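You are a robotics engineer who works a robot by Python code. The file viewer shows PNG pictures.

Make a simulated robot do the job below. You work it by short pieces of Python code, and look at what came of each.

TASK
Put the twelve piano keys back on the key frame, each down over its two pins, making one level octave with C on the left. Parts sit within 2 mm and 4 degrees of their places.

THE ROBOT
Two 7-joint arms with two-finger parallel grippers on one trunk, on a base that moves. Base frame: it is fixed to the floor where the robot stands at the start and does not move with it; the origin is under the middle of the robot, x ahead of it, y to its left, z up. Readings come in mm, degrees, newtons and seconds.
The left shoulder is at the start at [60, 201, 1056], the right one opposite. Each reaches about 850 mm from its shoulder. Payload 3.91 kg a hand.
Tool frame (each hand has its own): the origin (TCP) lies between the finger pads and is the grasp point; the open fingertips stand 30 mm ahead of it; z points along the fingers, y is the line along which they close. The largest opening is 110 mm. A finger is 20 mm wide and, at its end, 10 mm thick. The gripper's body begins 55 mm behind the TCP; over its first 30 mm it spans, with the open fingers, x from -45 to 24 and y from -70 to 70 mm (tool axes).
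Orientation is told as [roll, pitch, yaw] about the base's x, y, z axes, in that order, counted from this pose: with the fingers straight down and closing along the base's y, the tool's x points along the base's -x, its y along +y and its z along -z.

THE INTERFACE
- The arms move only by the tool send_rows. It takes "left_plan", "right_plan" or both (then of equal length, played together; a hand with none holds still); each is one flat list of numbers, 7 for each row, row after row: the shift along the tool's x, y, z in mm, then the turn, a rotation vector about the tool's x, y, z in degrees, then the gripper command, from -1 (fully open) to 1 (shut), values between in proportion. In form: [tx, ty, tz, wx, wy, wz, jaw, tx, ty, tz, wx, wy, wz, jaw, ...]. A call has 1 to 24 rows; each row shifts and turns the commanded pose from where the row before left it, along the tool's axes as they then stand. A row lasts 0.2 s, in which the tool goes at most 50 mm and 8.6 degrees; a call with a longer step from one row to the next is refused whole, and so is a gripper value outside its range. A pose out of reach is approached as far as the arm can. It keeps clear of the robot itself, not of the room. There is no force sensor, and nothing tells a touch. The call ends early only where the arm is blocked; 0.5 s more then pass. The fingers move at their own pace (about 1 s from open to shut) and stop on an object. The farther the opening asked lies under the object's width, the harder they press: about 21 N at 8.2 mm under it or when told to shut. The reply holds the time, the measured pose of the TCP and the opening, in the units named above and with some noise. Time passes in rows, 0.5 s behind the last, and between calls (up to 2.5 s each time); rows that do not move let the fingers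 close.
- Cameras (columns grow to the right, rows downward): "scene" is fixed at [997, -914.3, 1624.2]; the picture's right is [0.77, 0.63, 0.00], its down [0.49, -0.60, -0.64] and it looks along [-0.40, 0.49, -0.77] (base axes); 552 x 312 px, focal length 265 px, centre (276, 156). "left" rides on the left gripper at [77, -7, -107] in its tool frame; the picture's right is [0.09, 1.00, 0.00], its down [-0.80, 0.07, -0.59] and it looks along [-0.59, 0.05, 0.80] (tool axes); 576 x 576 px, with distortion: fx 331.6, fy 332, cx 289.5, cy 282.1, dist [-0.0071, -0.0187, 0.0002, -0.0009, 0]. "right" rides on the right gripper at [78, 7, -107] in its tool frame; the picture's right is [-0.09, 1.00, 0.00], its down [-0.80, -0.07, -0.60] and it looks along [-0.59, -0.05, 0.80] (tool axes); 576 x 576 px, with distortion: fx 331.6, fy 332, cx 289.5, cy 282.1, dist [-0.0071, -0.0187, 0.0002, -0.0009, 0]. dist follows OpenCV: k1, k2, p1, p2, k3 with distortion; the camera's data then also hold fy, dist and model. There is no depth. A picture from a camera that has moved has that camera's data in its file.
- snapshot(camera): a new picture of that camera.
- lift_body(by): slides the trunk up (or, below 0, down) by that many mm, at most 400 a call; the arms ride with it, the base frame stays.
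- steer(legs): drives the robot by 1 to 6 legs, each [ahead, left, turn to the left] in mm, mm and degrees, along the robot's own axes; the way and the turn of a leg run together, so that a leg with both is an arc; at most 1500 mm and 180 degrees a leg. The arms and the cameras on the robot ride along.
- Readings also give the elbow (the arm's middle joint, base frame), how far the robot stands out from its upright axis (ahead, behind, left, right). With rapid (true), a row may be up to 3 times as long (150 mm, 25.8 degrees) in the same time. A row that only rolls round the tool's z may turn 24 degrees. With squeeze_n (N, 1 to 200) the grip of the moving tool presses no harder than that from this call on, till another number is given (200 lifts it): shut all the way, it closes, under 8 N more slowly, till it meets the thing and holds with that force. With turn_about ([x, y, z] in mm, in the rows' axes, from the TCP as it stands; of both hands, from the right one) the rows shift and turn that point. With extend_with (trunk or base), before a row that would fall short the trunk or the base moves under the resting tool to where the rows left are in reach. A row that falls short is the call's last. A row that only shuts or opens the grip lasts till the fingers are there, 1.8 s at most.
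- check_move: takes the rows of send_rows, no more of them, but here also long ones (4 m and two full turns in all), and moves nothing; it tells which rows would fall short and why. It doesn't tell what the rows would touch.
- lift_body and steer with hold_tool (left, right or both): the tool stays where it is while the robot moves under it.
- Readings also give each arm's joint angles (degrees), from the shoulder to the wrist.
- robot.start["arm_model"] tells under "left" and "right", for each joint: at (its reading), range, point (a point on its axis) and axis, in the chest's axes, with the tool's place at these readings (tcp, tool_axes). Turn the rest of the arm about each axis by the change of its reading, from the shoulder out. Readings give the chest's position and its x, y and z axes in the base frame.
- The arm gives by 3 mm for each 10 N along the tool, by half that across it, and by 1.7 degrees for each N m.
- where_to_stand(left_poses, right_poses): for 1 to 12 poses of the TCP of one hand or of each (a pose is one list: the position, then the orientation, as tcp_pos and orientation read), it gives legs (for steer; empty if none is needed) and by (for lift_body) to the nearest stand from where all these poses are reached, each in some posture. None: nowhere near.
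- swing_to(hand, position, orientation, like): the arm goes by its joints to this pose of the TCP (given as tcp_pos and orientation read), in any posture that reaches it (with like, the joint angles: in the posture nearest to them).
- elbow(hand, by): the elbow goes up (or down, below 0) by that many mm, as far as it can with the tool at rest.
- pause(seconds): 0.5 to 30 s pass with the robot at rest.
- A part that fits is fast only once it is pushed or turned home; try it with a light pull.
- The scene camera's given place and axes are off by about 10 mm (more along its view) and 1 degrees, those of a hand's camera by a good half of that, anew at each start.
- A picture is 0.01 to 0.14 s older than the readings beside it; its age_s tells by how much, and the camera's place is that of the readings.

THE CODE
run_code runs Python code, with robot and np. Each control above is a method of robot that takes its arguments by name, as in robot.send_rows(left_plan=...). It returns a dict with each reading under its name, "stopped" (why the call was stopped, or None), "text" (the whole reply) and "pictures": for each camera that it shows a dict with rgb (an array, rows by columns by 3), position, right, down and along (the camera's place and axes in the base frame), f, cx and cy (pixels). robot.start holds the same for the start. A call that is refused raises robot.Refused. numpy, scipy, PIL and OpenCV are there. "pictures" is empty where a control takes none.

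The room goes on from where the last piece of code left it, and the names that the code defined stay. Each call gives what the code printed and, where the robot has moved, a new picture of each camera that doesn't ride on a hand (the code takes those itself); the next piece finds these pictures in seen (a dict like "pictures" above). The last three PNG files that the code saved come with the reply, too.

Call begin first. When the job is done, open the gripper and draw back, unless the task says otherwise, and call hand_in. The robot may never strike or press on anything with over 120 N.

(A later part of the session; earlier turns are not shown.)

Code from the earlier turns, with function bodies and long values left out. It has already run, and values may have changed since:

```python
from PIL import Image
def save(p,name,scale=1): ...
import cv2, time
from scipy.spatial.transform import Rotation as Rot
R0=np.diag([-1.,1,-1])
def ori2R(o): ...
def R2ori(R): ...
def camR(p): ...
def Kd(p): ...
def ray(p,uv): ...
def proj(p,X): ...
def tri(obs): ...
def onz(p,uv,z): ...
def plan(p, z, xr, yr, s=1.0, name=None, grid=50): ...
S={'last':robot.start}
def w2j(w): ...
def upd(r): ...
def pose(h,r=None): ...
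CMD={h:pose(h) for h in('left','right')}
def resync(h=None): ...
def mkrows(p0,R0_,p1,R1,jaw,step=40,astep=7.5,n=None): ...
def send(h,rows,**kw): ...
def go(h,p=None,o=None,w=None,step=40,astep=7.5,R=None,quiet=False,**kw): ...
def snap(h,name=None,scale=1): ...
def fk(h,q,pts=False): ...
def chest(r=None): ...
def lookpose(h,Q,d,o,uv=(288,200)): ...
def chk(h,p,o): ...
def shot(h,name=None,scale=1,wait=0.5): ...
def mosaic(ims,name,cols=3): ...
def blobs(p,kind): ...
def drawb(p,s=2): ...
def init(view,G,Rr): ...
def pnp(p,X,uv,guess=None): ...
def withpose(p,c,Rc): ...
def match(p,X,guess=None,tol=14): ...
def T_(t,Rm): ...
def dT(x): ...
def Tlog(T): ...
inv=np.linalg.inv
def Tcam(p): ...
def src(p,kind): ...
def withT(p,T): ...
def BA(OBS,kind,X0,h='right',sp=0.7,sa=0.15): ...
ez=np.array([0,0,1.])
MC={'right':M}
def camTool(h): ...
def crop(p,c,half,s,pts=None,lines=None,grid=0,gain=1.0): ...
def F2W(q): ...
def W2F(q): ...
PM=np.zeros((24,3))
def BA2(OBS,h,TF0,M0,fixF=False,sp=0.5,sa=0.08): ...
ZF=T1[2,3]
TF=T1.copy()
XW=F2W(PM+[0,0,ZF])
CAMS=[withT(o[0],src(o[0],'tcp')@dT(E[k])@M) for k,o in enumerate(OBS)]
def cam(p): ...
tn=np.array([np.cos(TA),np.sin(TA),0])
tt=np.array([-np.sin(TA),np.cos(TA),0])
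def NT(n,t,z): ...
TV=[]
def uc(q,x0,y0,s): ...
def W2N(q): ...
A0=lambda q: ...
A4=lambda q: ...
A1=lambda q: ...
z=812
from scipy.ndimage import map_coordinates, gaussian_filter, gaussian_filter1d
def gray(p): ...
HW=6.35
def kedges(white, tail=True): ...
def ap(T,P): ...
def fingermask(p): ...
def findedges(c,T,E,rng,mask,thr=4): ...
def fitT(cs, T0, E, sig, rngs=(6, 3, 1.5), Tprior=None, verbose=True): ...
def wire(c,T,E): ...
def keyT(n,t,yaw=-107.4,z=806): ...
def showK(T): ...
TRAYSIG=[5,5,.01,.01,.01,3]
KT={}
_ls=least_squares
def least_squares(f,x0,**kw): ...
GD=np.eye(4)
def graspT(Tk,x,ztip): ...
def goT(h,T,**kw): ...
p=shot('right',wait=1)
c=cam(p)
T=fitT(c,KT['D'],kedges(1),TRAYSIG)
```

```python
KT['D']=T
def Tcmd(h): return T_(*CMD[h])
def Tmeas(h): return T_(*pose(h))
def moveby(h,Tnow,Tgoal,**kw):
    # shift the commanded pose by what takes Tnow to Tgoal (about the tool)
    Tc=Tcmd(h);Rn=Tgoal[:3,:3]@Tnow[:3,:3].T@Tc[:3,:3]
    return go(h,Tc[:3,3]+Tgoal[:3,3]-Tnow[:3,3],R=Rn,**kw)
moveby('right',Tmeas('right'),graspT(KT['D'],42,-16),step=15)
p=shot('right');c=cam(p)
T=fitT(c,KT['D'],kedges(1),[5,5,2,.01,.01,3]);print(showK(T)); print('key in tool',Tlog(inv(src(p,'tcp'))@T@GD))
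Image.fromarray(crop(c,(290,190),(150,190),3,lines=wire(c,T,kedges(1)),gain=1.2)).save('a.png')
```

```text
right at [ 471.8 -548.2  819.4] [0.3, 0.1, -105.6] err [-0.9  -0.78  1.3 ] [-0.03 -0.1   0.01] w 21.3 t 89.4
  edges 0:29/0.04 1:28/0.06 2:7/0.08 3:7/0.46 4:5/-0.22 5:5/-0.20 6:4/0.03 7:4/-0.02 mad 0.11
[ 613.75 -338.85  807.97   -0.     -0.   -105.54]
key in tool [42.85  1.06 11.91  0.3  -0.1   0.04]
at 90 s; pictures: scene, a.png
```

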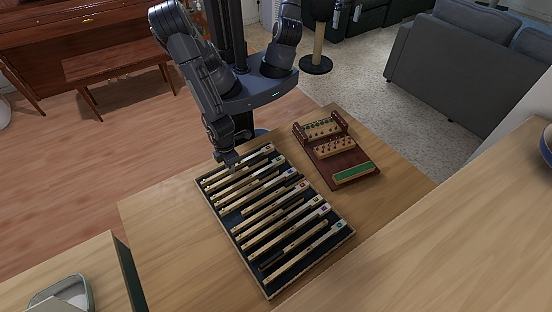

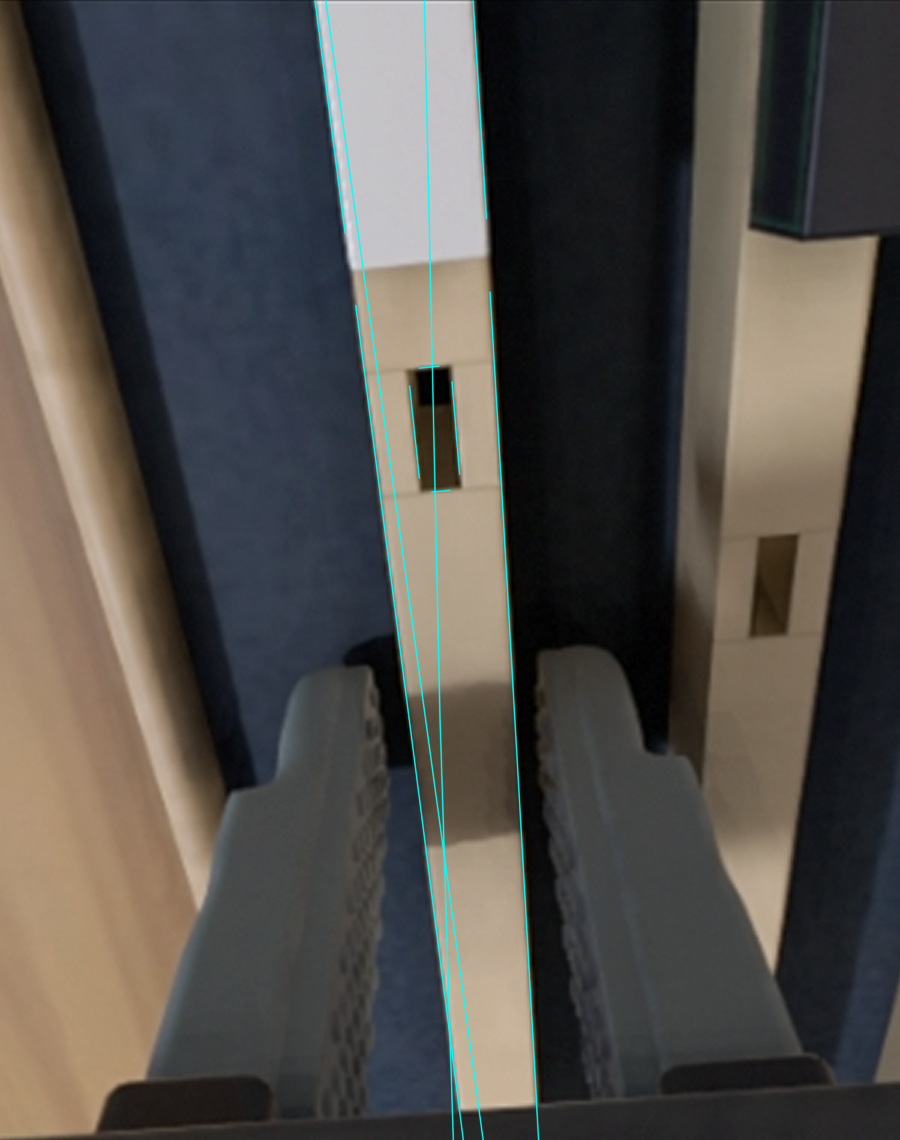

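```python
def wire(c,T,E):
    out=[]
    for e in E:
        W=ap(T,np.linspace(e[0],e[1],30));Xc=(W-c['position'])@camR(c)
        ok=(Xc[:,2]>10)&(np.hypot(Xc[:,0],Xc[:,1])<1.3*Xc[:,2])
        if ok.sum()>1: out.append(proj(c,W[ok]))
    return out
def tmove(h,d,**kw): return go(h,CMD[h][0]+CMD[h][1]@np.array(d,float),**kw)
def wmove(h,d,**kw): return go(h,CMD[h][0]+np.array(d,float),**kw)
tmove('right',[0,0.8,0]); go('right',w=0)
p0=shot('right')
wmove('right',[0,0,20],step=10); wmove('right',[0,0,120],step=30)
p=shot('right');print(p['r']['right_gripper_width'])
def ctool(p): return withT(p,MC[p['h']])
KH=inv(graspT(np.eye(4),42.8,-17))
for q in (p0,p):
    T=fitT(ctool(q),KH,kedges(1),[5,2,.5,.01,.01,2]);print('key in tool',Tlog(T@GD))
KH=T
mosaic([crop(q,(290,190),(150,190),3,lines=wire(ctool(q),T,kedges(1)),gain=1.2) for q in (p0,p)],'a.png',2)
```

```text
right at [ 473.5 -547.4  819.9] [0.3, 0.1, -105.5] err [0.03 0.23 1.79] [-0.03 -0.1   0.11] w 21.3 t 90.7
right at [ 473.8 -547.4  820.3] [0.3, 0.1, -105.5] err [0.33 0.23 2.19] [-0.03 -0.1   0.11] w 11.8 t 91.7
right at [ 471.8 -548.4  841.4] [0.3, 0.1, -105.5] err [-1.67 -0.77  3.29] [-0.03 -0.1   0.11] w 13.1 t 93.0
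right at [ 473.7 -547.7  959. ] [0.2, 0.1, -105.5] err [ 0.23 -0.07  0.89] [ 0.   -0.    0.11] w 0.0 t 94.6
0.0
  edges 0:10/0.07 1:19/0.04 2:7/0.28 3:7/0.46 4:5/-0.19 5:5/-0.15 6:4/0.00 7:4/0.04 mad 0.11
key in tool [43.18  0.25 12.45  0.    0.    0.06]
  edges 0:10/-0.00 6:4/-0.01 mad 0.06
key in tool [42.85 -2.02 13.   -0.    0.    0.3 ]
at 95 s; pictures: scene, a.png
```

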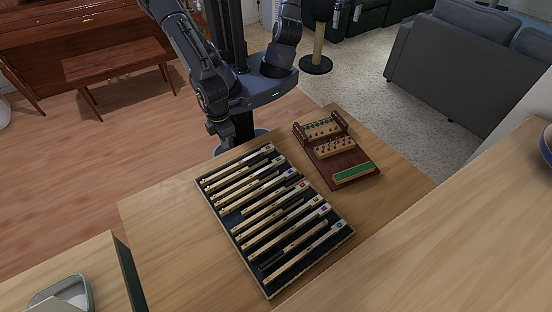

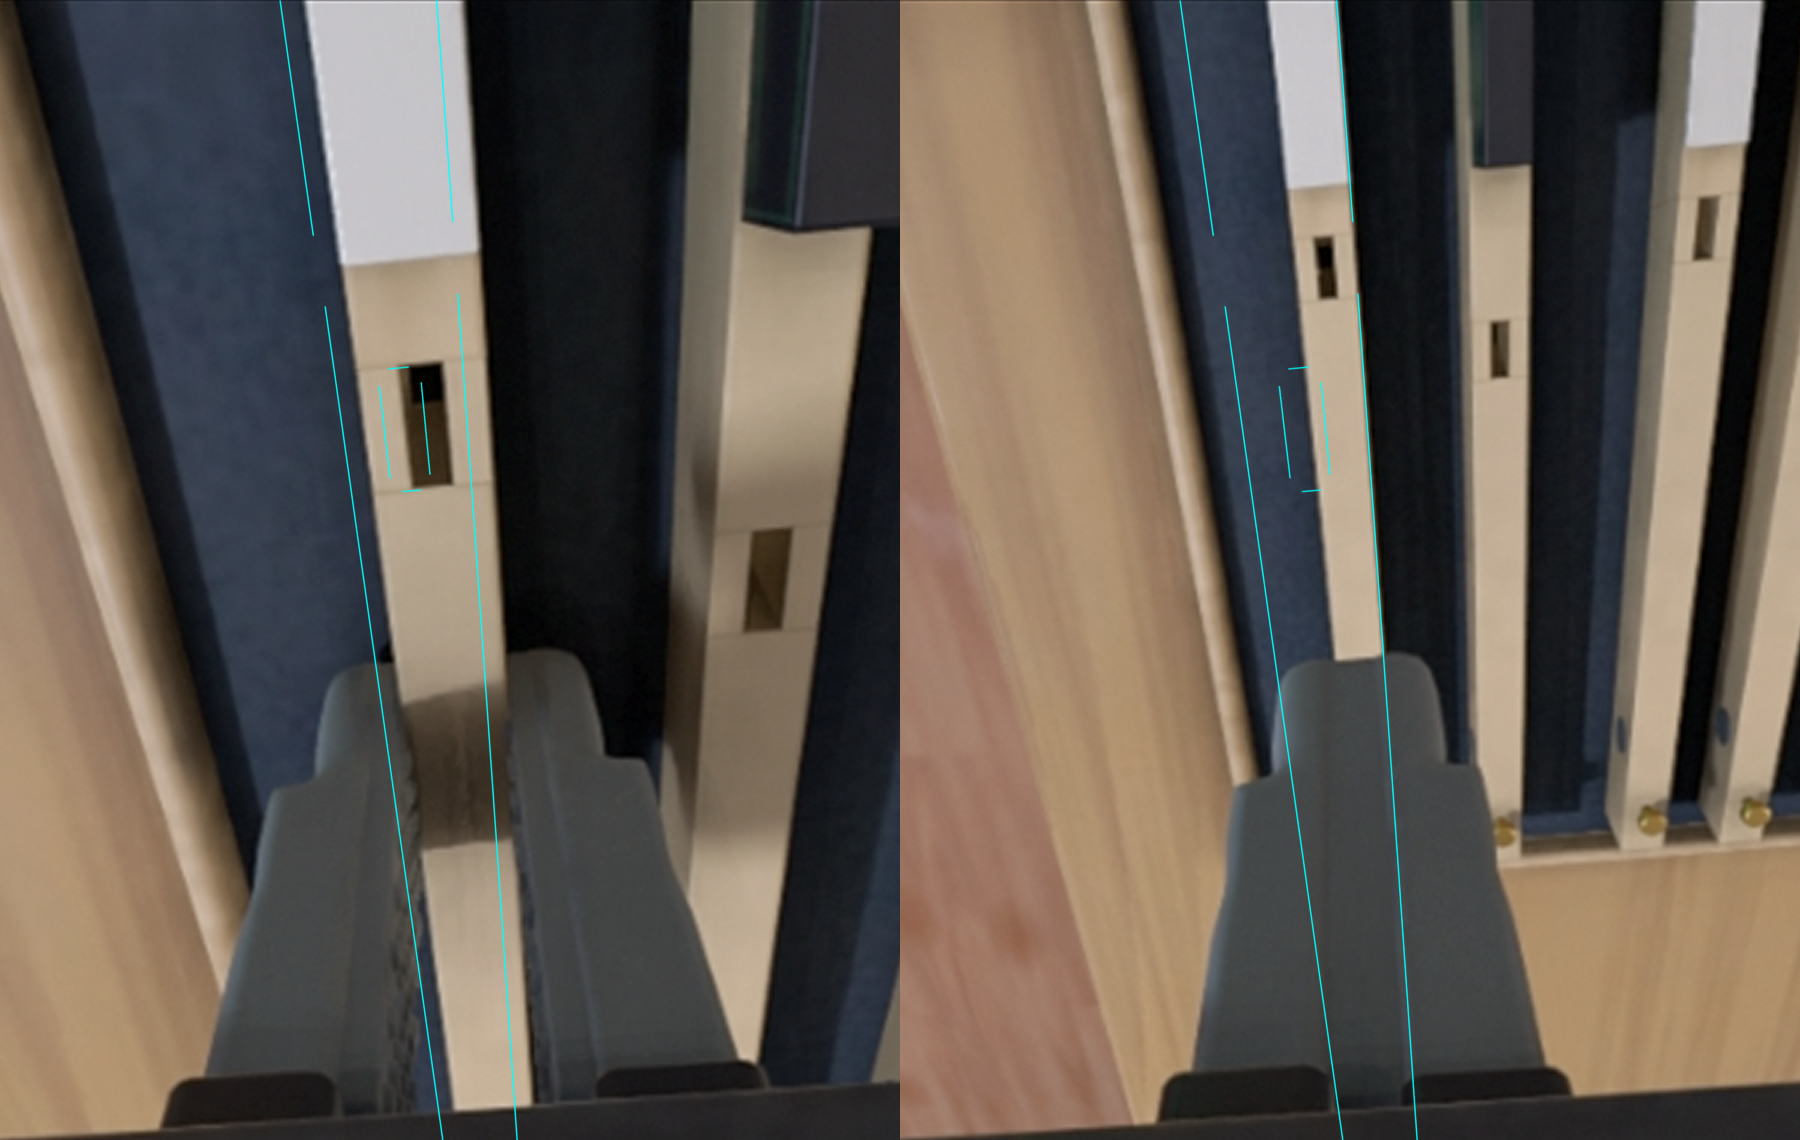

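```python
go('right',w=40);p=shot('right');c=cam(p)
T=fitT(c,KT['D'],kedges(1),TRAYSIG);print(showK(T),showK(KT['D']))
for nm in ('b2','F'):
    T2=fitT(c,KT[nm],kedges(nm[0]!='b'),TRAYSIG);print(showK(T2),showK(KT[nm]))
print(S['last']['text'])
save(p,'a.png',2)
```

```text
right at [ 473.8 -547.7  958.8] [0.2, 0.1, -105.5] err [ 0.33 -0.07  0.69] [ 0.   -0.    0.11] w 39.8 t 96.0
  edges 0:41/0.22 1:41/0.24 2:7/-0.11 3:7/-0.07 4:5/-0.13 5:5/-0.10 6:7/0.24 7:7/0.28 mad 0.20
[ 614.02 -338.98  806.     -0.     -0.   -105.82] [ 613.69 -338.76  806.     -0.     -0.   -105.57]
  edges 0:26/0.25 1:41/0.09 2:7/-0.12 3:7/0.02 4:5/-0.13 5:5/-0.10 mad 0.13
[ 652.21 -357.36  806.     -0.     -0.   -105.64] [ 650.04 -358.21  806.     -0.     -0.   -105.47]
  edges 0:34/0.24 1:34/0.22 2:7/-0.11 3:7/0.21 4:5/-0.12 5:5/-0.16 6:5/0.34 7:5/-0.05 mad 0.21
[ 695.72 -335.84  806.      0.     -0.   -105.57] [ 693.8  -336.57  806.      0.      0.   -105.59]
time_s: 96.5
left_tcp_pos: [482.4, 195.1, 1118.6]
left_orientation: [-0.1, -0.1, -17.0]
left_gripper_width: 110.2
left_joint angles: [-18.5, -31.3, -29.3, 111.3, -34.6, 92.9, -10.2]
left_elbow: [171.9, 233.1, 1308.9]
right_tcp_pos: [473.8, -547.7, 958.8]
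right_orientation: [0.2, 0.1, -105.5]
right_gripper_width: 39.8
right_joint angles: [7.2, 18.2, -2.8, 108.1, -23.9, 52.5, 92.8]
right_elbow: [229.6, -492.7, 1354.8]
trunk travel left (down, up): [-500.0, 90.0]
robot x, y, heading: [164.6, -135.1, -17.0]
stands out: [470.0, 287.0, 480.0, 386.0]
chest position: [169.1, -134.3, 1055.8]
chest axes: [[0.9547, -0.2976, -0.0008], [0.2976, 0.9547, -0.0002], [0.0008, 0.0, 1.0]]
at 97 s; pictures: scene, a.png
```

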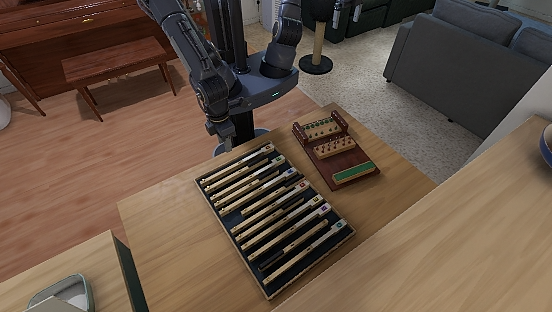

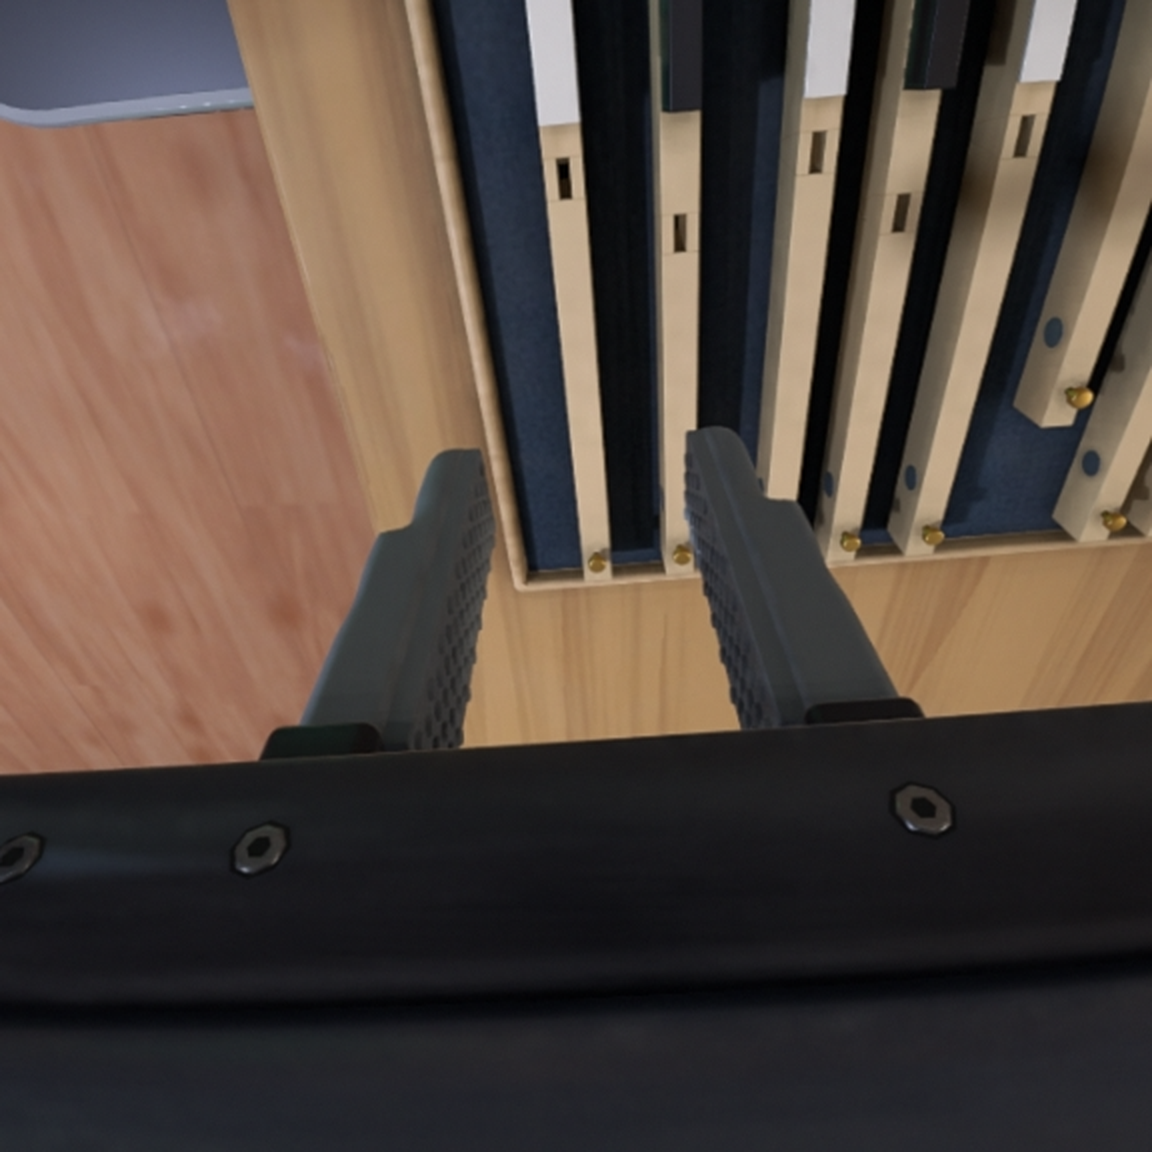

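```python
print(p0['r']['right_gripper_width'])
KT['D']=T
moveby('right',Tmeas('right'),graspT(KT['D'],42,15),w=21)
p=shot('right');KT['D']=fitT(cam(p),KT['D'],kedges(1),TRAYSIG)
moveby('right',Tmeas('right'),graspT(KT['D'],42,-17),step=15)
go('right',w=0)
PS=[shot('right',wait=1)]
for dz in (3,3,4):
    wmove('right',[0,0,dz]);PS.append(shot('right',wait=1))
T=inv(graspT(np.eye(4),42.8,-18))
for q in PS:
    T=fitT(ctool(q),T,kedges(1),[5,2,2,.01,3,2]);print('key in tool',Tlog(T@GD),q['r']['right_gripper_width'],q['tcp'][0])
mosaic([crop(q,(290,190),(75,190),3,gain=1.2,grid=20) for q in PS],'a.png',4)
```

```text
11.8
right at [ 473.  -550.1  852.4] [0.1, 0.0, -106.1] err [ 0.23 -2.67  2.09] [-0.03 -0.1  -0.17] w 20.8 t 97.6
  edges 0:39/0.36 1:39/0.34 2:7/0.29 3:7/0.27 4:5/0.11 5:5/0.10 6:5/0.42 7:5/0.45 mad 0.34
right at [ 472.  -548.1  818.1] [-0.3, -0.2, -106.0] err [-0.65 -1.96  1.98] [-0.16  0.15 -0.26] w 20.8 t 99.1
right at [ 472.5 -546.8  818.1] [-0.3, -0.2, -106.0] err [-0.15 -0.66  1.98] [-0.16  0.15 -0.26] w 12.0 t 99.6
right at [ 470.7 -549.   819.9] [-0.3, -0.2, -106.0] err [-1.95 -2.86  0.78] [-0.16  0.15 -0.26] w 11.9 t 101.1
right at [ 472.5 -548.1  822.9] [-0.3, -0.2, -106.0] err [-0.15 -1.96  0.78] [-0.16  0.15 -0.26] w 11.9 t 102.7
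right at [ 473.2 -547.6  828.9] [-0.3, -0.2, -106.0] err [ 0.55 -1.46  2.78] [-0.16  0.15 -0.26] w 11.9 t 104.5
  edges 0:9/0.13 1:17/0.04 2:7/0.30 3:7/0.41 4:5/-0.18 5:5/-0.16 6:4/-0.13 7:5/0.04 mad 0.14
key in tool [42.07  0.14 10.28 -0.    0.99  0.04] 11.9 [ 472.5 -546.9  818.1]
  edges 0:9/0.17 1:17/0.02 2:7/0.30 3:7/0.42 4:5/-0.18 5:5/-0.15 6:4/-0.14 7:5/0.03 mad 0.14
key in tool [42.08  0.16 10.22  0.    1.07  0.07] 11.9 [ 470.6 -549.   819.7]
  edges 0:9/0.13 1:17/0.02 2:7/0.31 3:7/0.40 4:5/-0.17 5:5/-0.15 6:4/-0.13 7:5/0.06 mad 0.13
key in tool [42.09  0.18 10.2   0.    1.1   0.09] 11.9 [ 472.5 -548.2  822.8]
  edges 0:9/0.10 1:17/0.04 2:7/0.28 3:7/0.36 4:5/-0.16 5:5/-0.11 6:4/-0.12 7:5/0.05 mad 0.11
key in tool [42.11  0.2  10.19  0.    0.93  0.09] 11.9 [ 473.3 -547.6  828.9]
at 106 s; pictures: scene, a.png
```

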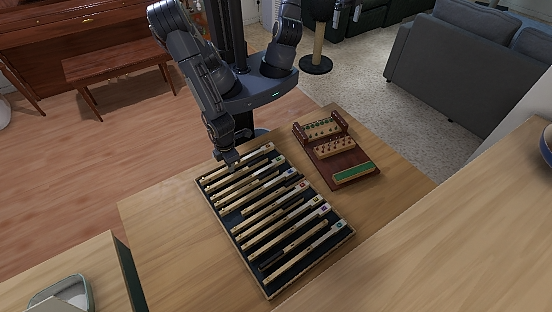

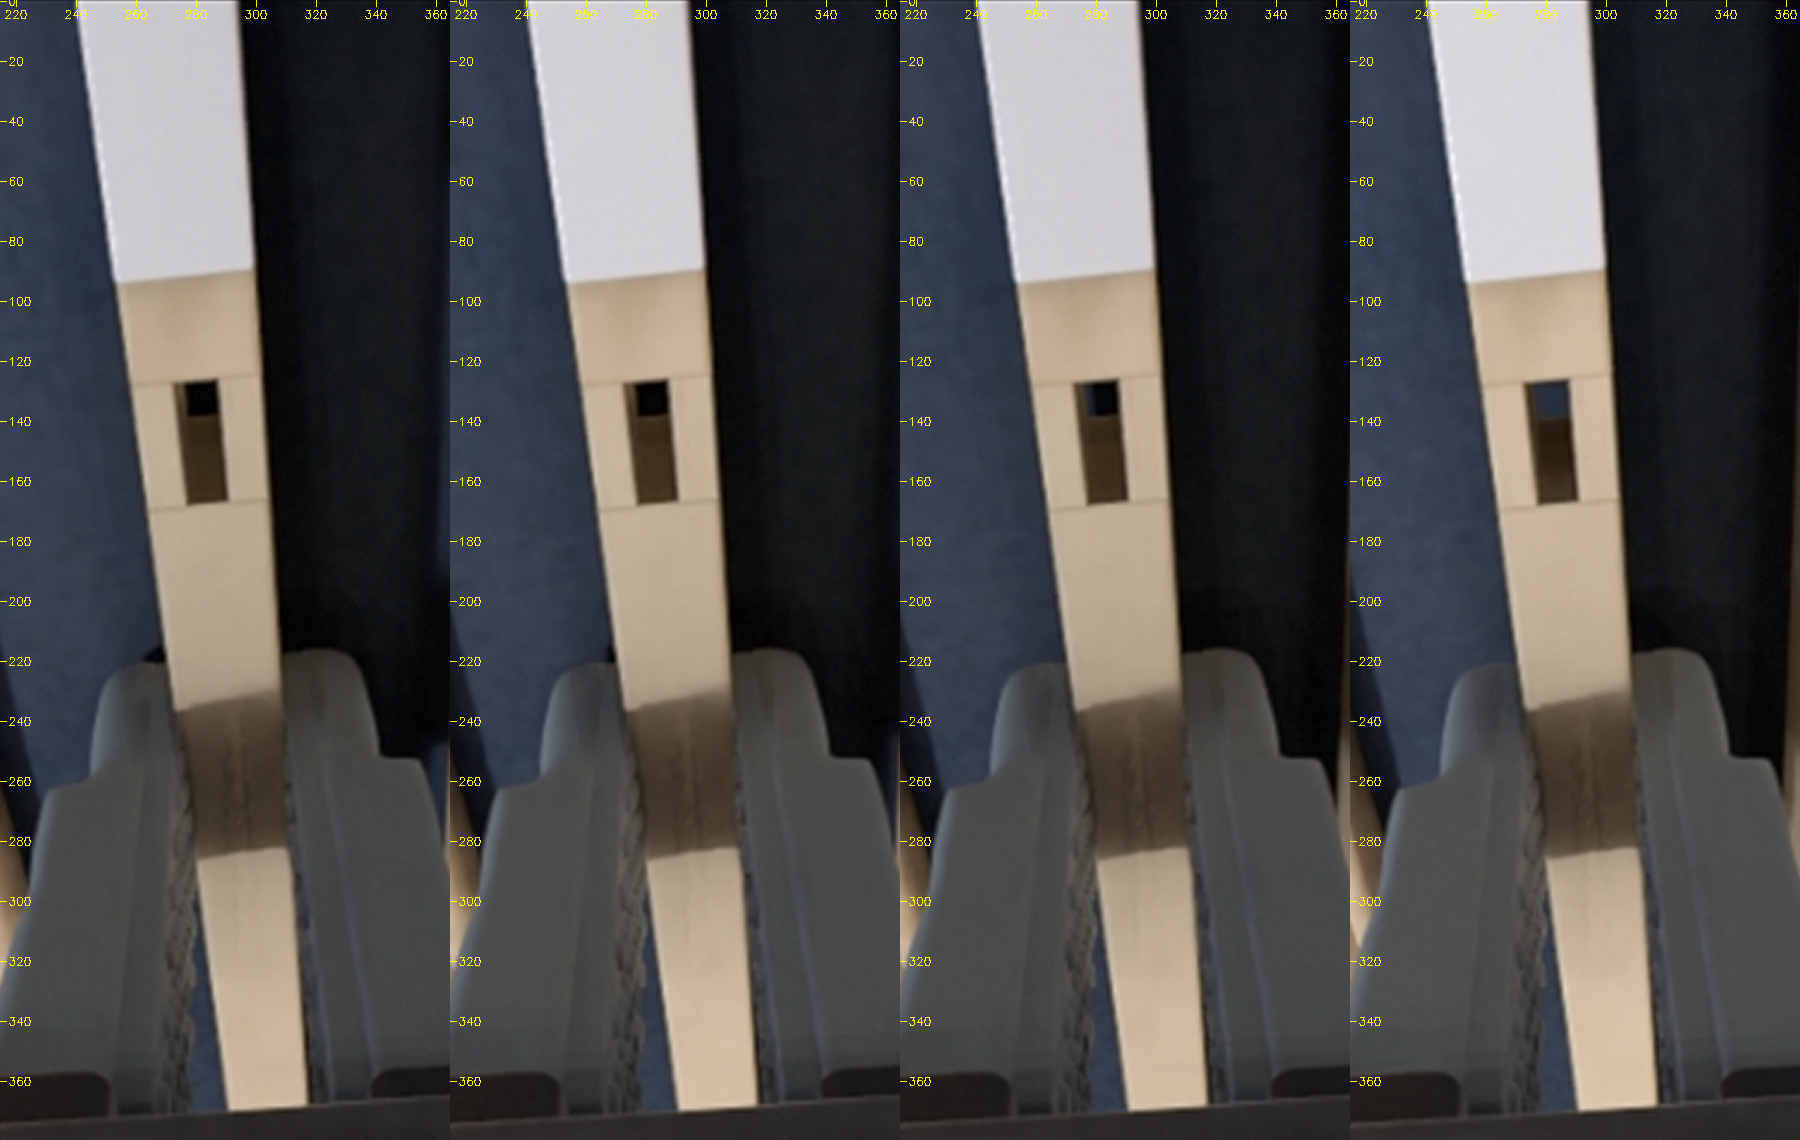

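```python
PS=[]
for dz in (8,12,30,50):
    wmove('right',[0,0,dz],step=5);q=shot('right',wait=1);PS.append(q)
    T=fitT(ctool(q),T,kedges(1),[5,2,2,.01,3,2]);print('key in tool',Tlog(T@GD),q['r']['right_gripper_width'],q['tcp'][0])
    if abs(q['r']['right_gripper_width']-11.9)>0.5 or abs(Tlog(T@GD)[4])>4: break
mosaic([crop(q,(290,190),(75,190),3,gain=1.2,grid=20) for q in PS],'a.png',4)
```

```text
right at [ 473.1 -548.8  837. ] [-0.3, -0.2, -106.1] err [ 0.45 -2.66  2.88] [-0.16  0.15 -0.36] w 11.9 t 106.2
  edges 0:9/0.03 1:17/0.01 2:7/0.35 3:7/0.40 4:5/-0.11 5:5/-0.08 6:4/-0.09 7:5/0.05 mad 0.11
key in tool [42.05  0.19 10.45  0.    0.73  0.09] 11.9 [ 473.1 -548.8  836.7]
right at [ 472.8 -547.5  846.6] [-0.2, -0.3, -106.0] err [ 0.15 -1.36  0.48] [-0.28  0.08 -0.25] w 11.9 t 108.1
  edges 0:9/-0.00 1:17/0.00 2:7/0.38 3:7/0.37 4:5/-0.06 5:5/-0.04 6:4/-0.12 7:5/0.06 mad 0.08
key in tool [42.02  0.19 10.57  0.    0.88  0.12] 11.9 [ 472.7 -547.4  846.3]
right at [ 473.3 -546.8  877.4] [-0.3, -0.3, -106.0] err [ 0.65 -0.66  1.28] [-0.26  0.17 -0.26] w 11.9 t 110.6
  edges 0:9/-0.05 1:17/0.02 2:7/0.33 3:7/0.38 4:5/-0.03 5:5/-0.02 6:4/-0.11 7:5/0.05 mad 0.08
key in tool [42.    0.2  10.64  0.    0.85  0.14] 11.9 [ 473.2 -546.9  877. ]
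right at [ 472.5 -547.   926.9] [-0.3, -0.2, -106.0] err [-0.15 -0.86  0.78] [-0.16  0.15 -0.26] w 11.9 t 114.1
  edges 0:9/-0.03 1:17/-0.00 2:7/0.33 3:7/0.40 4:5/-0.01 5:5/-0.01 6:4/-0.06 7:5/-0.01 mad 0.07
key in tool [42.    0.22 10.66  0.    0.97  0.16] 11.9 [ 472.7 -545.9  927.2]
at 115 s; pictures: scene, a.png
```

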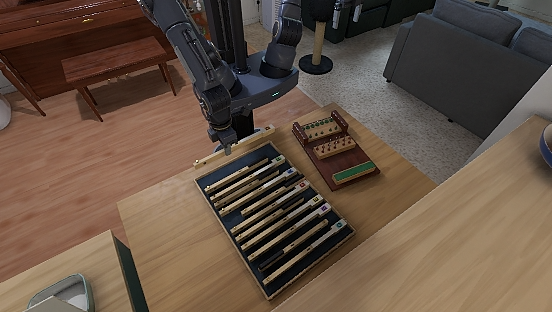

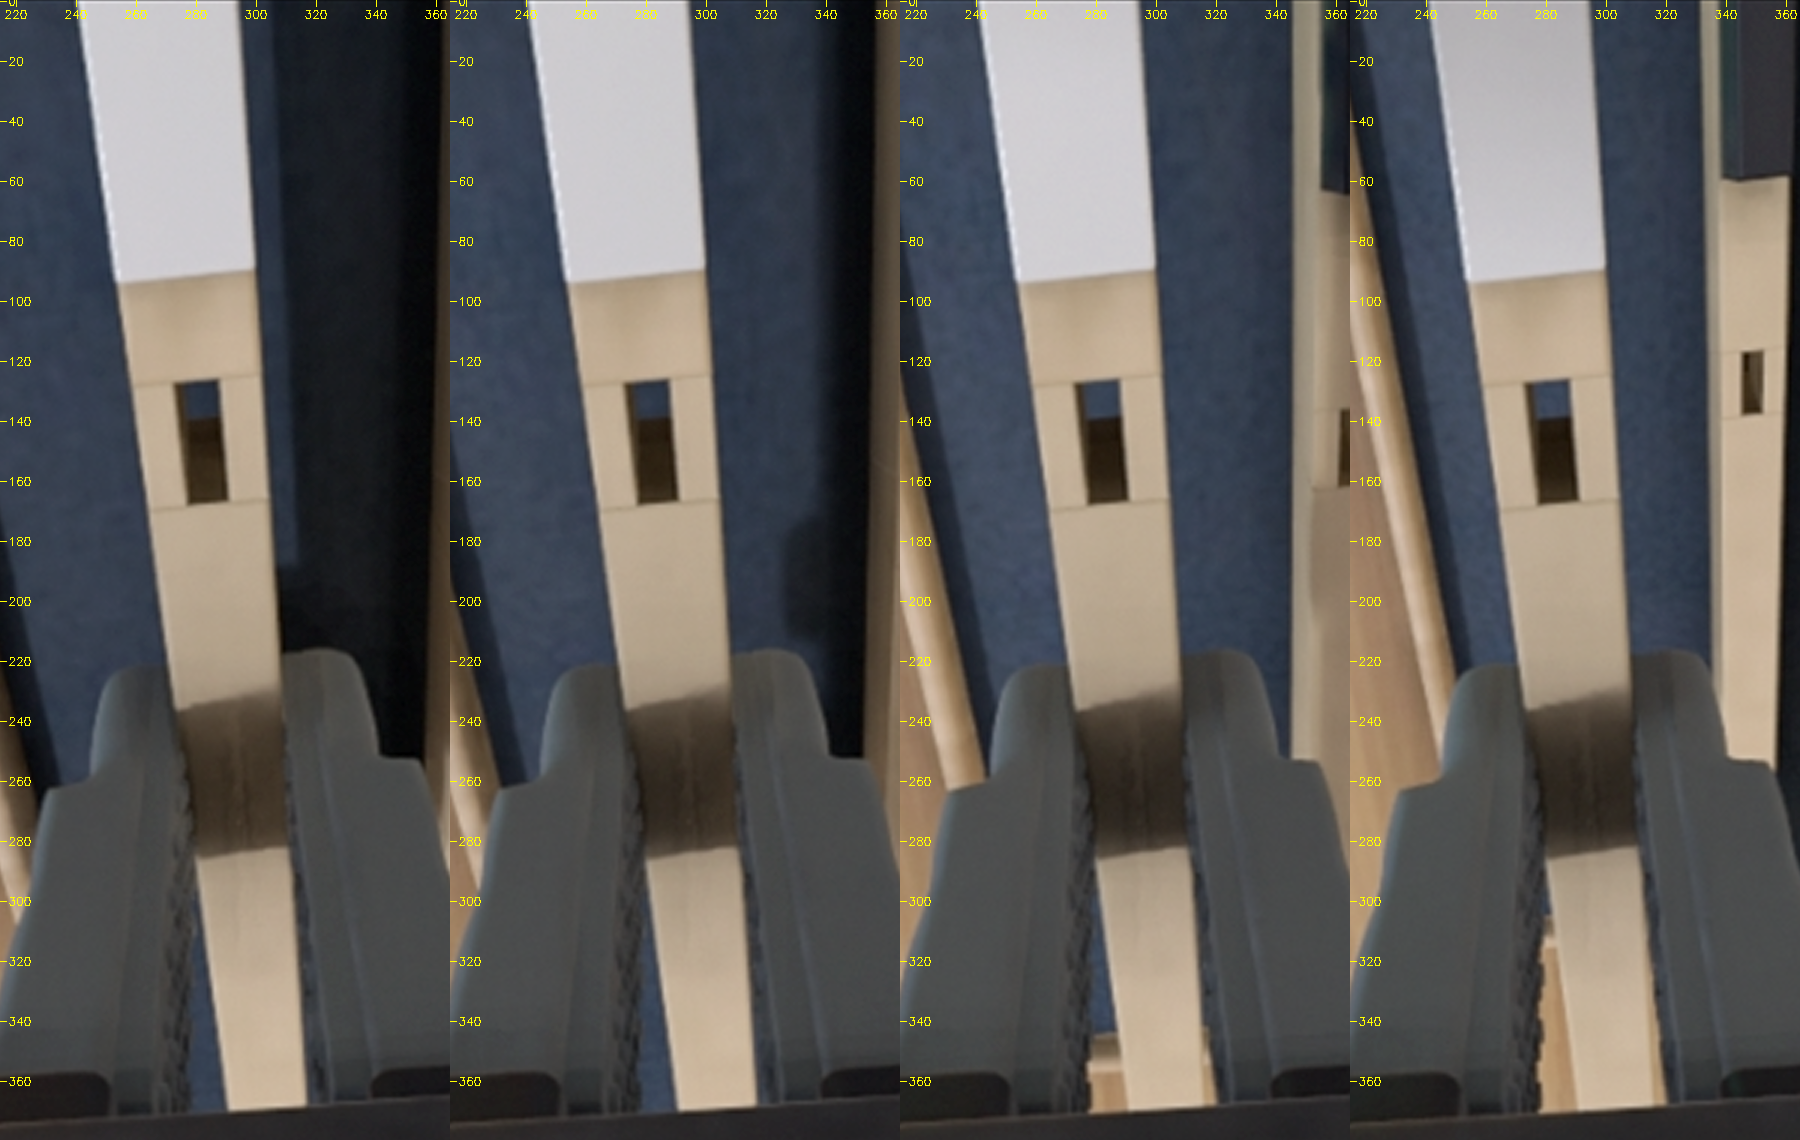

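```python
KH=T
C0,C1,C2=CAMS[0],CAMS[1],CAMS[2]
for nm,o in {'cheekB front outer':[(C0,(90,31)),(C1,(113,18)),(C2,(12,36.5))],'cheekB rear outer':[(C0,(149,202)),(C1,(143,187.5)),(C2,(130,219))],
 'cheekB rear inner':[(C0,(171,201)),(C2,(157,218))],'cheekC rear outer':[(C0,(432,180)),(C1,(440,164)),(C2,(462,193))],
 'bal rail front B':[(C0,(196,238)),(C1,(190,239)),(C2,(189,240))],'bal rail rear B':[(C0,(208,284)),(C1,(198,298)),(C2,(205,276))],'bal rail front C':[(C0,(390,223)),(C1,(400,223.5)),(C2,(405,224))],
 'front rail rear B':[(C0,(183,176)),(C1,(185,174)),(C2,(167,178))],
 'back felt front B':[(C0,(229,357)),(C2,(233,324))],'back felt front C':[(C0,(377,347)),(C2,(376,316))]}.items():
    Xx,e=tri(o);print(nm,W2F(Xx),e)
Image.fromarray(crop(CAMS[12],(300,200),(190,100),4,grid=20,gain=1.4)).save('a.png')
Image.fromarray(crop(CAMS[14],(450,180),(126,160),4,grid=20,gain=1.4)).save('b.png')
```

```text
cheekB front outer [ -28.32 -103.3   839.19] [array([0.3, 0. ]), array([-0.2, -0. ]), array([-0.2, -0. ])]
cheekB rear outer [  76.78 -104.74  836.76] [array([-0.6,  0.2]), array([ 0.2, -0.1]), array([ 0.5, -0.1])]
cheekB rear inner [ 76.94 -87.11 837.81] [array([0.1, 0. ]), array([-0.1,  0. ])]
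cheekC rear outer [ 77.47 106.06 836.56] [array([ 0.4, -0.1]), array([-0.2,  0. ]), array([-0.2,  0.1])]
bal rail front B [118.48 -82.21 821.14] [array([0.2, 0.3]), array([-0.1, -0.2]), array([-0.1, -0.2])]
bal rail rear B [168.52 -83.82 820.54] [array([-0.3,  0.2]), array([-0. , -0.1]), array([ 0.4, -0.2])]
bal rail front C [118.5   83.19 821.51] [array([0.2, 0.6]), array([-0.4, -0.3]), array([ 0.3, -0.4])]
front rail rear B [ 68.61 -82.24 809.45] [array([0.8, 0.4]), array([-0.8, -0.2]), array([-0.1, -0.3])]
back felt front B [280.59 -84.63 813.76] [array([ 0.9, -0.1]), array([-0.9,  0.1])]
back felt front C [273.01  84.13 819.38] [array([-0.3,  0. ]), array([ 0.3, -0. ])]
at 115 s; pictures: a.png, b.png
```

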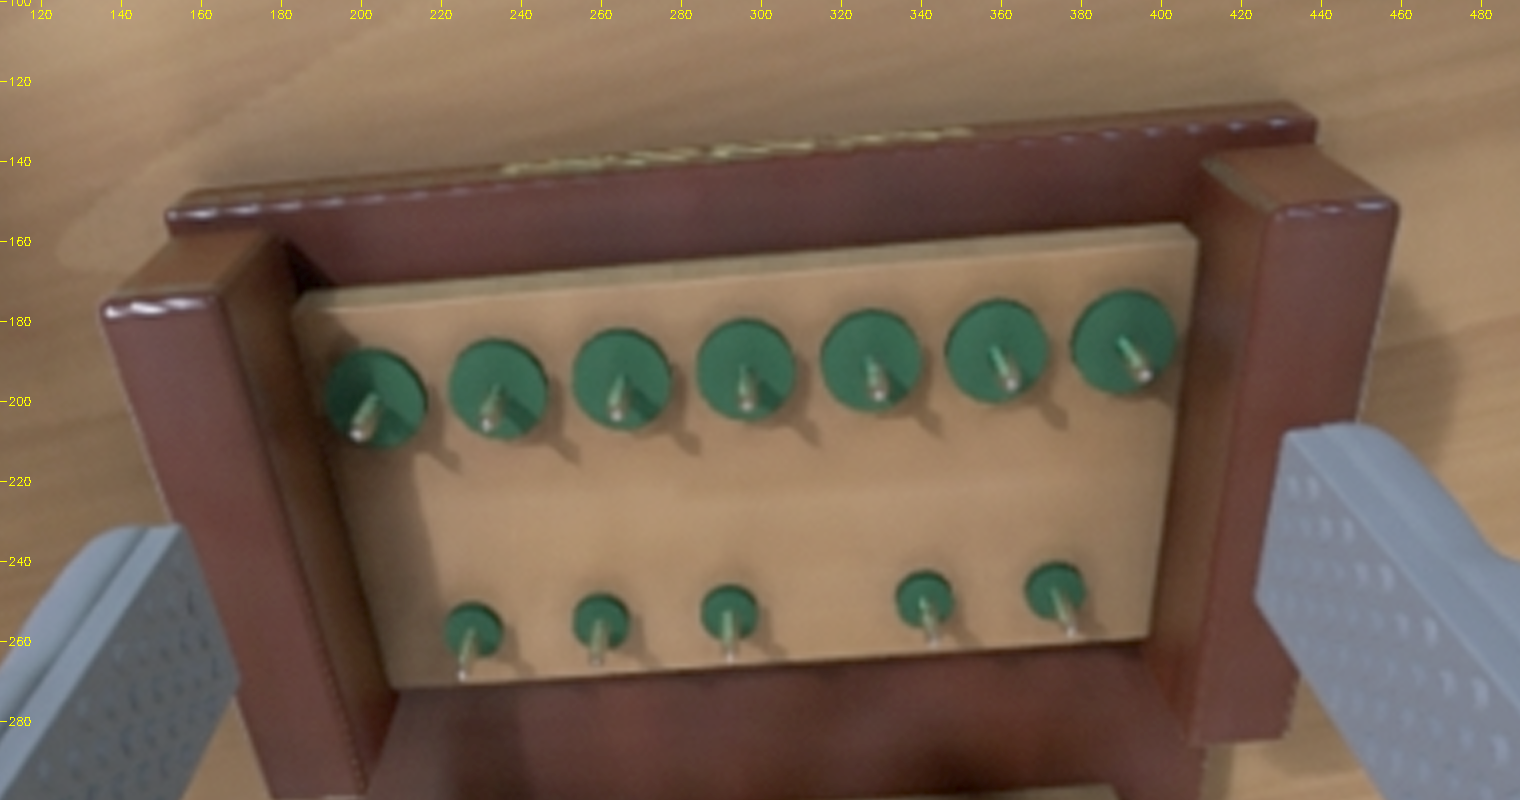

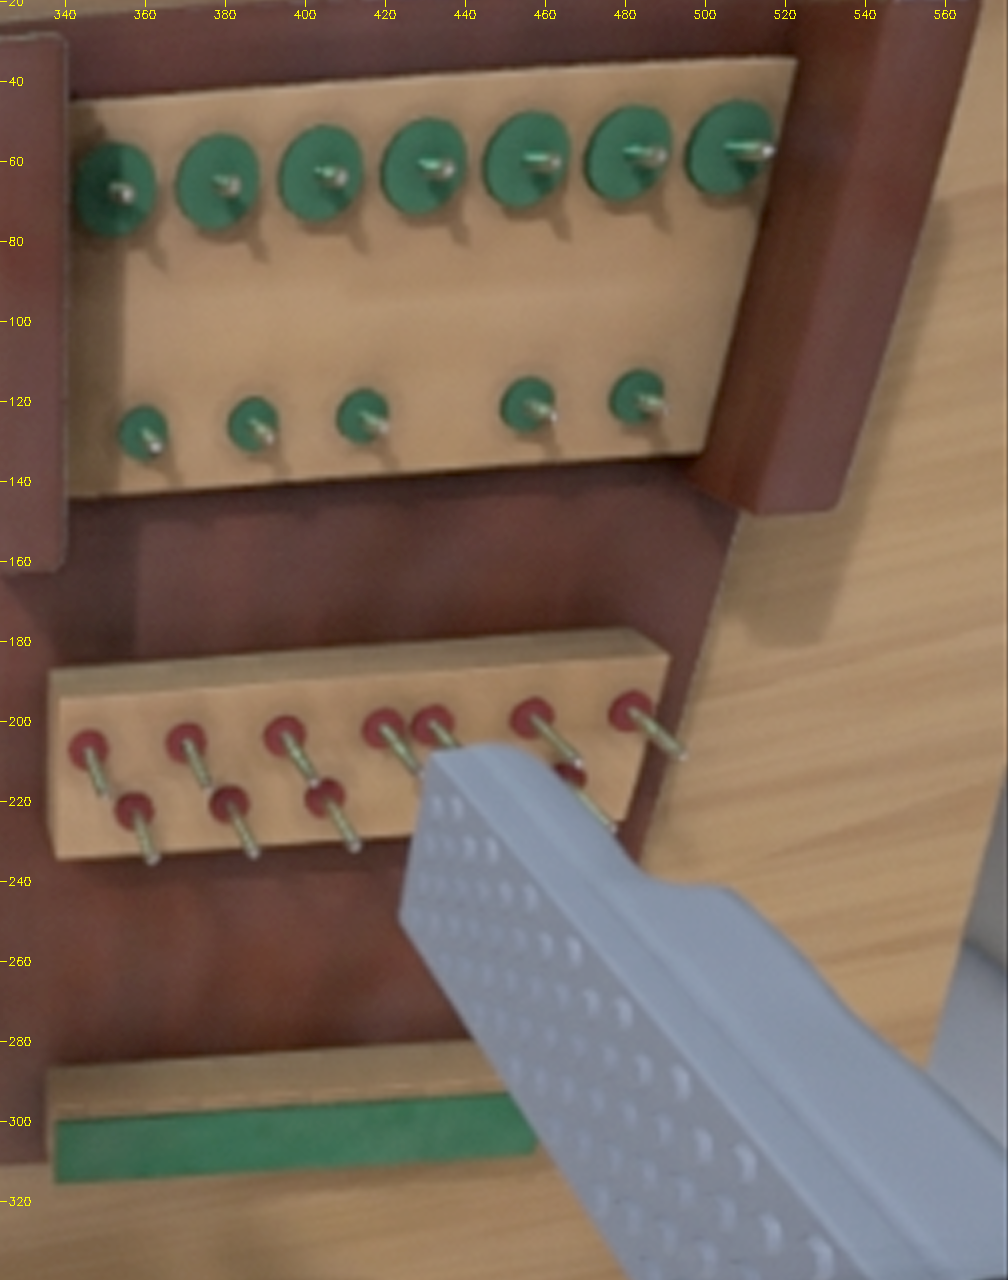

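```python
ZREST=ZF+10.2+1.0+22   # key top when seated (estimate)
def seatT(i,dz=0,pitch=0): return TF@T_([PM[12+i,0],PM[12+i,1],ZREST+dz],Rot.from_euler('y',pitch,degrees=True).as_matrix())
def locate(p,extra=None,sp=1.0,sa=0.1,verbose=True):
    # tool pose from the felts, with the reading as prior
    h=p['h'];T0=src(p,'tcp');idx,uv=match(p,XW,guess=cam(p),tol=10)
    def f(x):
        return np.r_[(proj(withT(p,T0@dT(x)@MC[h]),XW[idx])-uv).ravel()/0.25,x/np.array([sp]*3+[sa]*3)]
    if len(idx)<3: print('few felts',idx);p['T']=T0;return T0
    s=least_squares(f,np.zeros(6),loss='cauchy',f_scale=2)
    if verbose: print('  loc n',len(idx),'res %.2f'%(np.std(s.fun[:-6])*.25),'corr',s.x)
    p['T']=T0@dT(s.x);return p['T']
def camL(p): return withT(p,p['T']@MC[p['h']])
def keyerr(Tt,KH,i):
    Tk=inv(seatT(i))@Tt@KH
    fr=np.r_[PM[i,:2]-PM[12+i,:2],-22]
    return ap(Tk,[0,0,-22])-[0,0,-22],ap(Tk,fr)-fr,Rot.from_matrix(Tk[:3,:3]).as_euler('xyz',degrees=True)
KH0=inv(graspT(np.eye(4),42,-19.3))
KH=fitT(ctool(q),KH0,kedges(1),[5,2,1,.01,.1,2]);print(Tlog(KH@GD))
goT('right',seatT(2,75)@inv(KH),step=20,astep=4)
p=shot('right');KH=fitT(ctool(p),KH,kedges(1),[5,2,1,.01,.1,2],Tprior=KH0);print(Tlog(KH@GD))
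Tt=locate(p);print(keyerr(Tt,KH,2))
moveby('right',Tt,seatT(2,38)@inv(KH),step=10)
p=shot('right');Tt=locate(p);print(keyerr(Tt,KH,2))
def view(p,name='a.png',c=(290,190),half=(230,190),s=3):
    cl=camL(p);pts=np.vstack([proj(cl,XW[12:]),proj(cl,XW[12:]+ez*30)])
    Image.fromarray(crop(p,c,half,s,pts=pts,gain=1.3,grid=40)).save(name)
view(p)
```

```text
edges 0:9/-0.08 1:17/-0.01 2:7/0.30 3:7/0.42 4:5/-0.10 5:5/-0.09 6:4/0.09 7:5/0.04 mad 0.11
[42.    0.22 10.69  0.    0.03  0.08]
right at [ 777.1 -182.6  933.3] [-0.3, -0.2, -27.7] err [-1.42 -1.63  1.28] [-0.35 -0.01 -0.23] w 11.9 t 121.2
  edges 0:9/-0.19 1:17/-0.07 2:7/0.35 3:7/0.44 4:5/0.24 5:5/0.17 6:4/0.06 7:5/-0.10 mad 0.19
[42.1   0.24 10.68  0.   -0.01  0.03]
  loc n 10 res 0.08 corr [-1.63 -0.6   1.12  0.01 -0.02 -0.12]
(array([ 1.  , -2.24, 75.33]), array([ 1.  , -2.11, 74.81]), array([-0.21, -0.23, -0.06]))
right at [ 779.5 -182.1  894.6] [-0.2, 0.2, -27.6] err [ 0.75 -3.45  0.08] [-0.37  0.19 -0.19] w 11.9 t 123.0
  loc n 11 res 1.06 corr [ 0.14 -0.14 -0.44  0.04  0.02 -0.05]
(array([ 0.51,  0.28, 37.91]), array([ 0.51,  0.34, 38.42]), array([-0.14,  0.22, -0.03]))
at 123 s; pictures: scene, a.png
```

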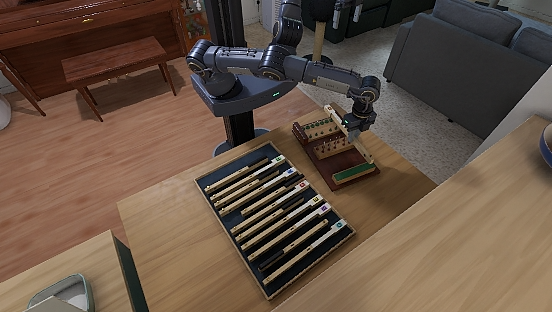

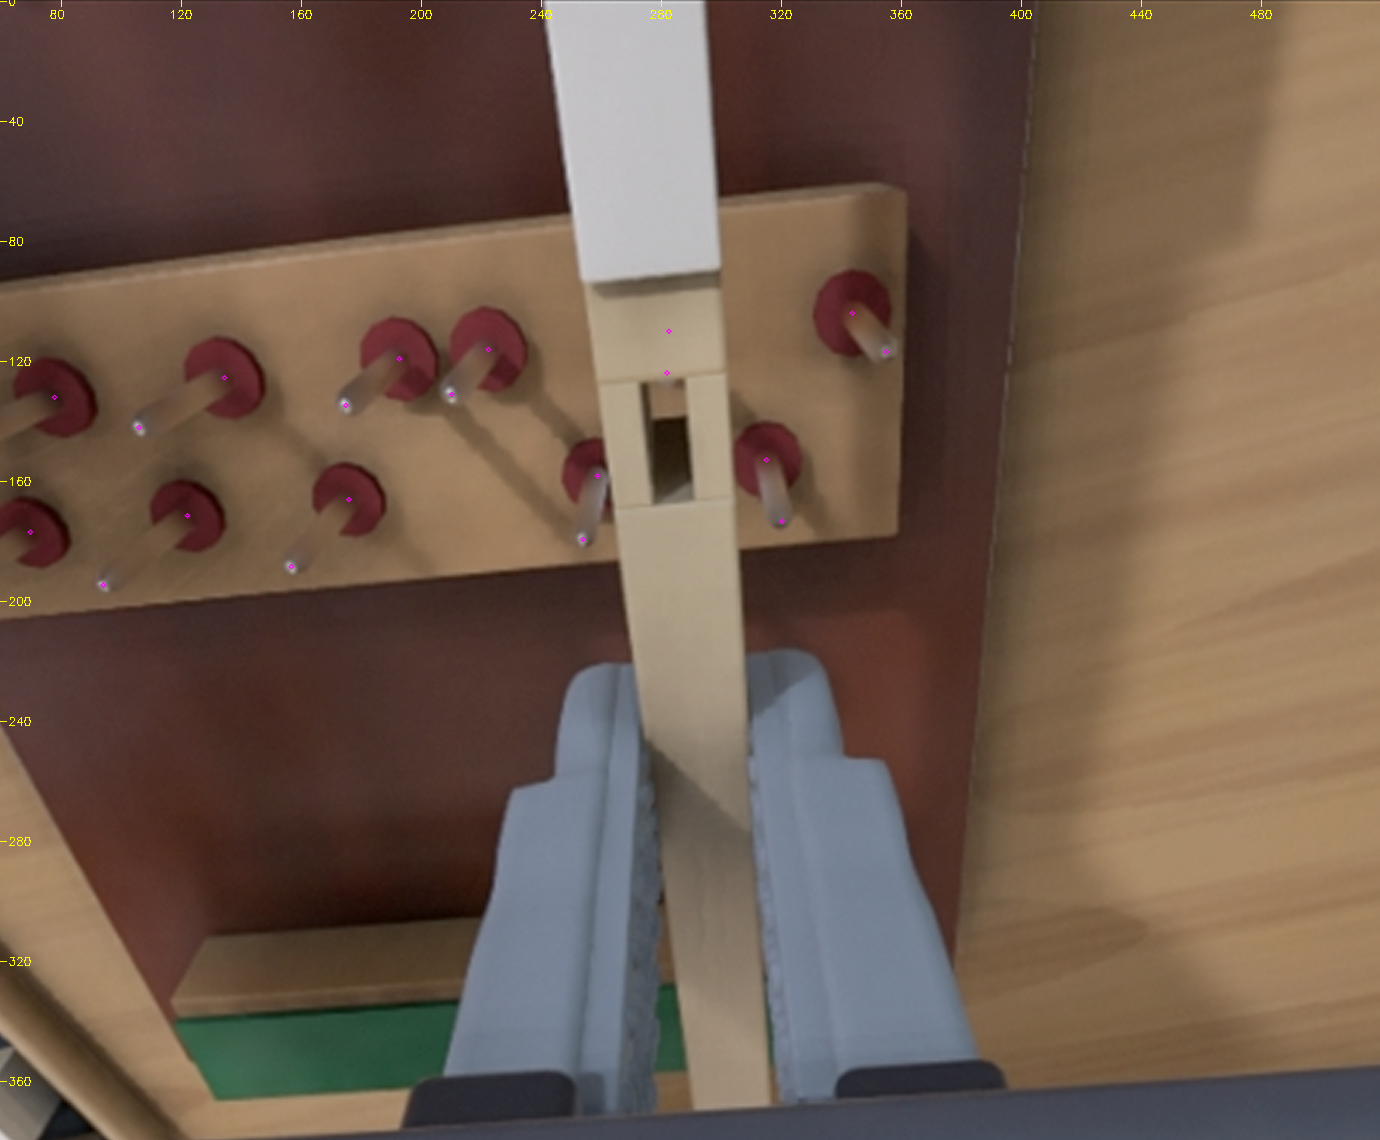

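```python
def st(i,lab=''):
    p=shot('right');Tt=locate(p,verbose=False);a,b,c=keyerr(Tt,KH,i)
    print(lab,'hole',a,'front',b,'rpy',c,'| read-true',Tlog(inv(Tt)@src(p,'tcp'))[:3],'cmd-true',Tlog(inv(Tt)@src(p,'cmd'))[:3],'w',p['r']['right_gripper_width']);return p
for d in ([0,0,0],[0,0,0],[0,0,2],[0,0,2],[0,0,2],[0,0,-2],[0,0,-2],[0,0,-2],[0,0,.3],[0,0,-.3],[0,0,-.3]):
    wmove('right',d,quiet=True);p=st(2,str(d))
```

```text
[0, 0, 0] hole [ 0.52  0.25 37.78] front [ 0.52  0.33 38.24] rpy [-0.12  0.2  -0.03] | read-true [-0.14  0.18  0.22] cmd-true [1.61 1.91 0.1 ] w 11.9
[0, 0, 0] hole [ 0.51  0.27 37.78] front [ 0.51  0.36 38.27] rpy [-0.18  0.21 -0.04] | read-true [-0.14  0.14  0.31] cmd-true [1.61 1.87 0.09] w 11.9
[0, 0, 2] hole [ 1.03  0.56 39.78] front [ 1.03  0.61 40.25] rpy [-0.14  0.2  -0.02] | read-true [ 0.16  0.75 -0.38] cmd-true [2.12 1.59 0.1 ] w 11.9
[0, 0, 2] hole [ 1.2  -0.13 41.7 ] front [ 1.2  -0.06 42.19] rpy [-0.12  0.21 -0.03] | read-true [-0.77 -0.67 -0.56] cmd-true [2.3  2.29 0.02] w 11.9
[0, 0, 2] hole [ 0.78  0.57 43.49] front [ 0.78  0.61 43.93] rpy [-0.13  0.19 -0.02] | read-true [0.35 0.52 0.14] cmd-true [ 1.87  1.58 -0.18] w 11.9
[0, 0, -2] hole [ 0.98 -0.1  41.33] front [ 0.98 -0.05 41.79] rpy [-0.16  0.2  -0.02] | read-true [ 0.21  2.03 -0.03] cmd-true [ 2.08  2.24 -0.34] w 11.9
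[0, 0, -2] hole [ 0.89 -0.18 39.12] front [ 0.89 -0.03 39.6 ] rpy [-0.13  0.21 -0.06] | read-true [0.04 0.06 0.76] cmd-true [ 1.99  2.37 -0.56] w 11.9
[0, 0, -2] hole [ 1.3   0.12 37.98] front [ 1.3   0.2  38.45] rpy [-0.14  0.2  -0.04] | read-true [-0.09  1.27 -0.49] cmd-true [2.4  2.05 0.3 ] w 11.9
[0, 0, 0.3] hole [ 1.29  0.11 37.98] front [ 1.29  0.19 38.45] rpy [-0.15  0.2  -0.03] | read-true [-0.11  1.26 -0.59] cmd-true [ 2.39  2.04 -0.  ] w 11.9
[0, 0, -0.3] hole [ 1.31  0.13 38.04] front [ 1.31  0.23 38.51] rpy [-0.15  0.2  -0.04] | read-true [-0.09  1.25 -0.43] cmd-true [2.41 2.03 0.36] w 11.9
[0, 0, -0.3] hole [ 0.54 -0.21 37.96] front [ 0.55 -0.12 38.44] rpy [-0.14  0.21 -0.04] | read-true [-0.4  -0.79 -0.5 ] cmd-true [1.64 2.37 0.57] w 11.9
at 134 s; pictures: scene
```

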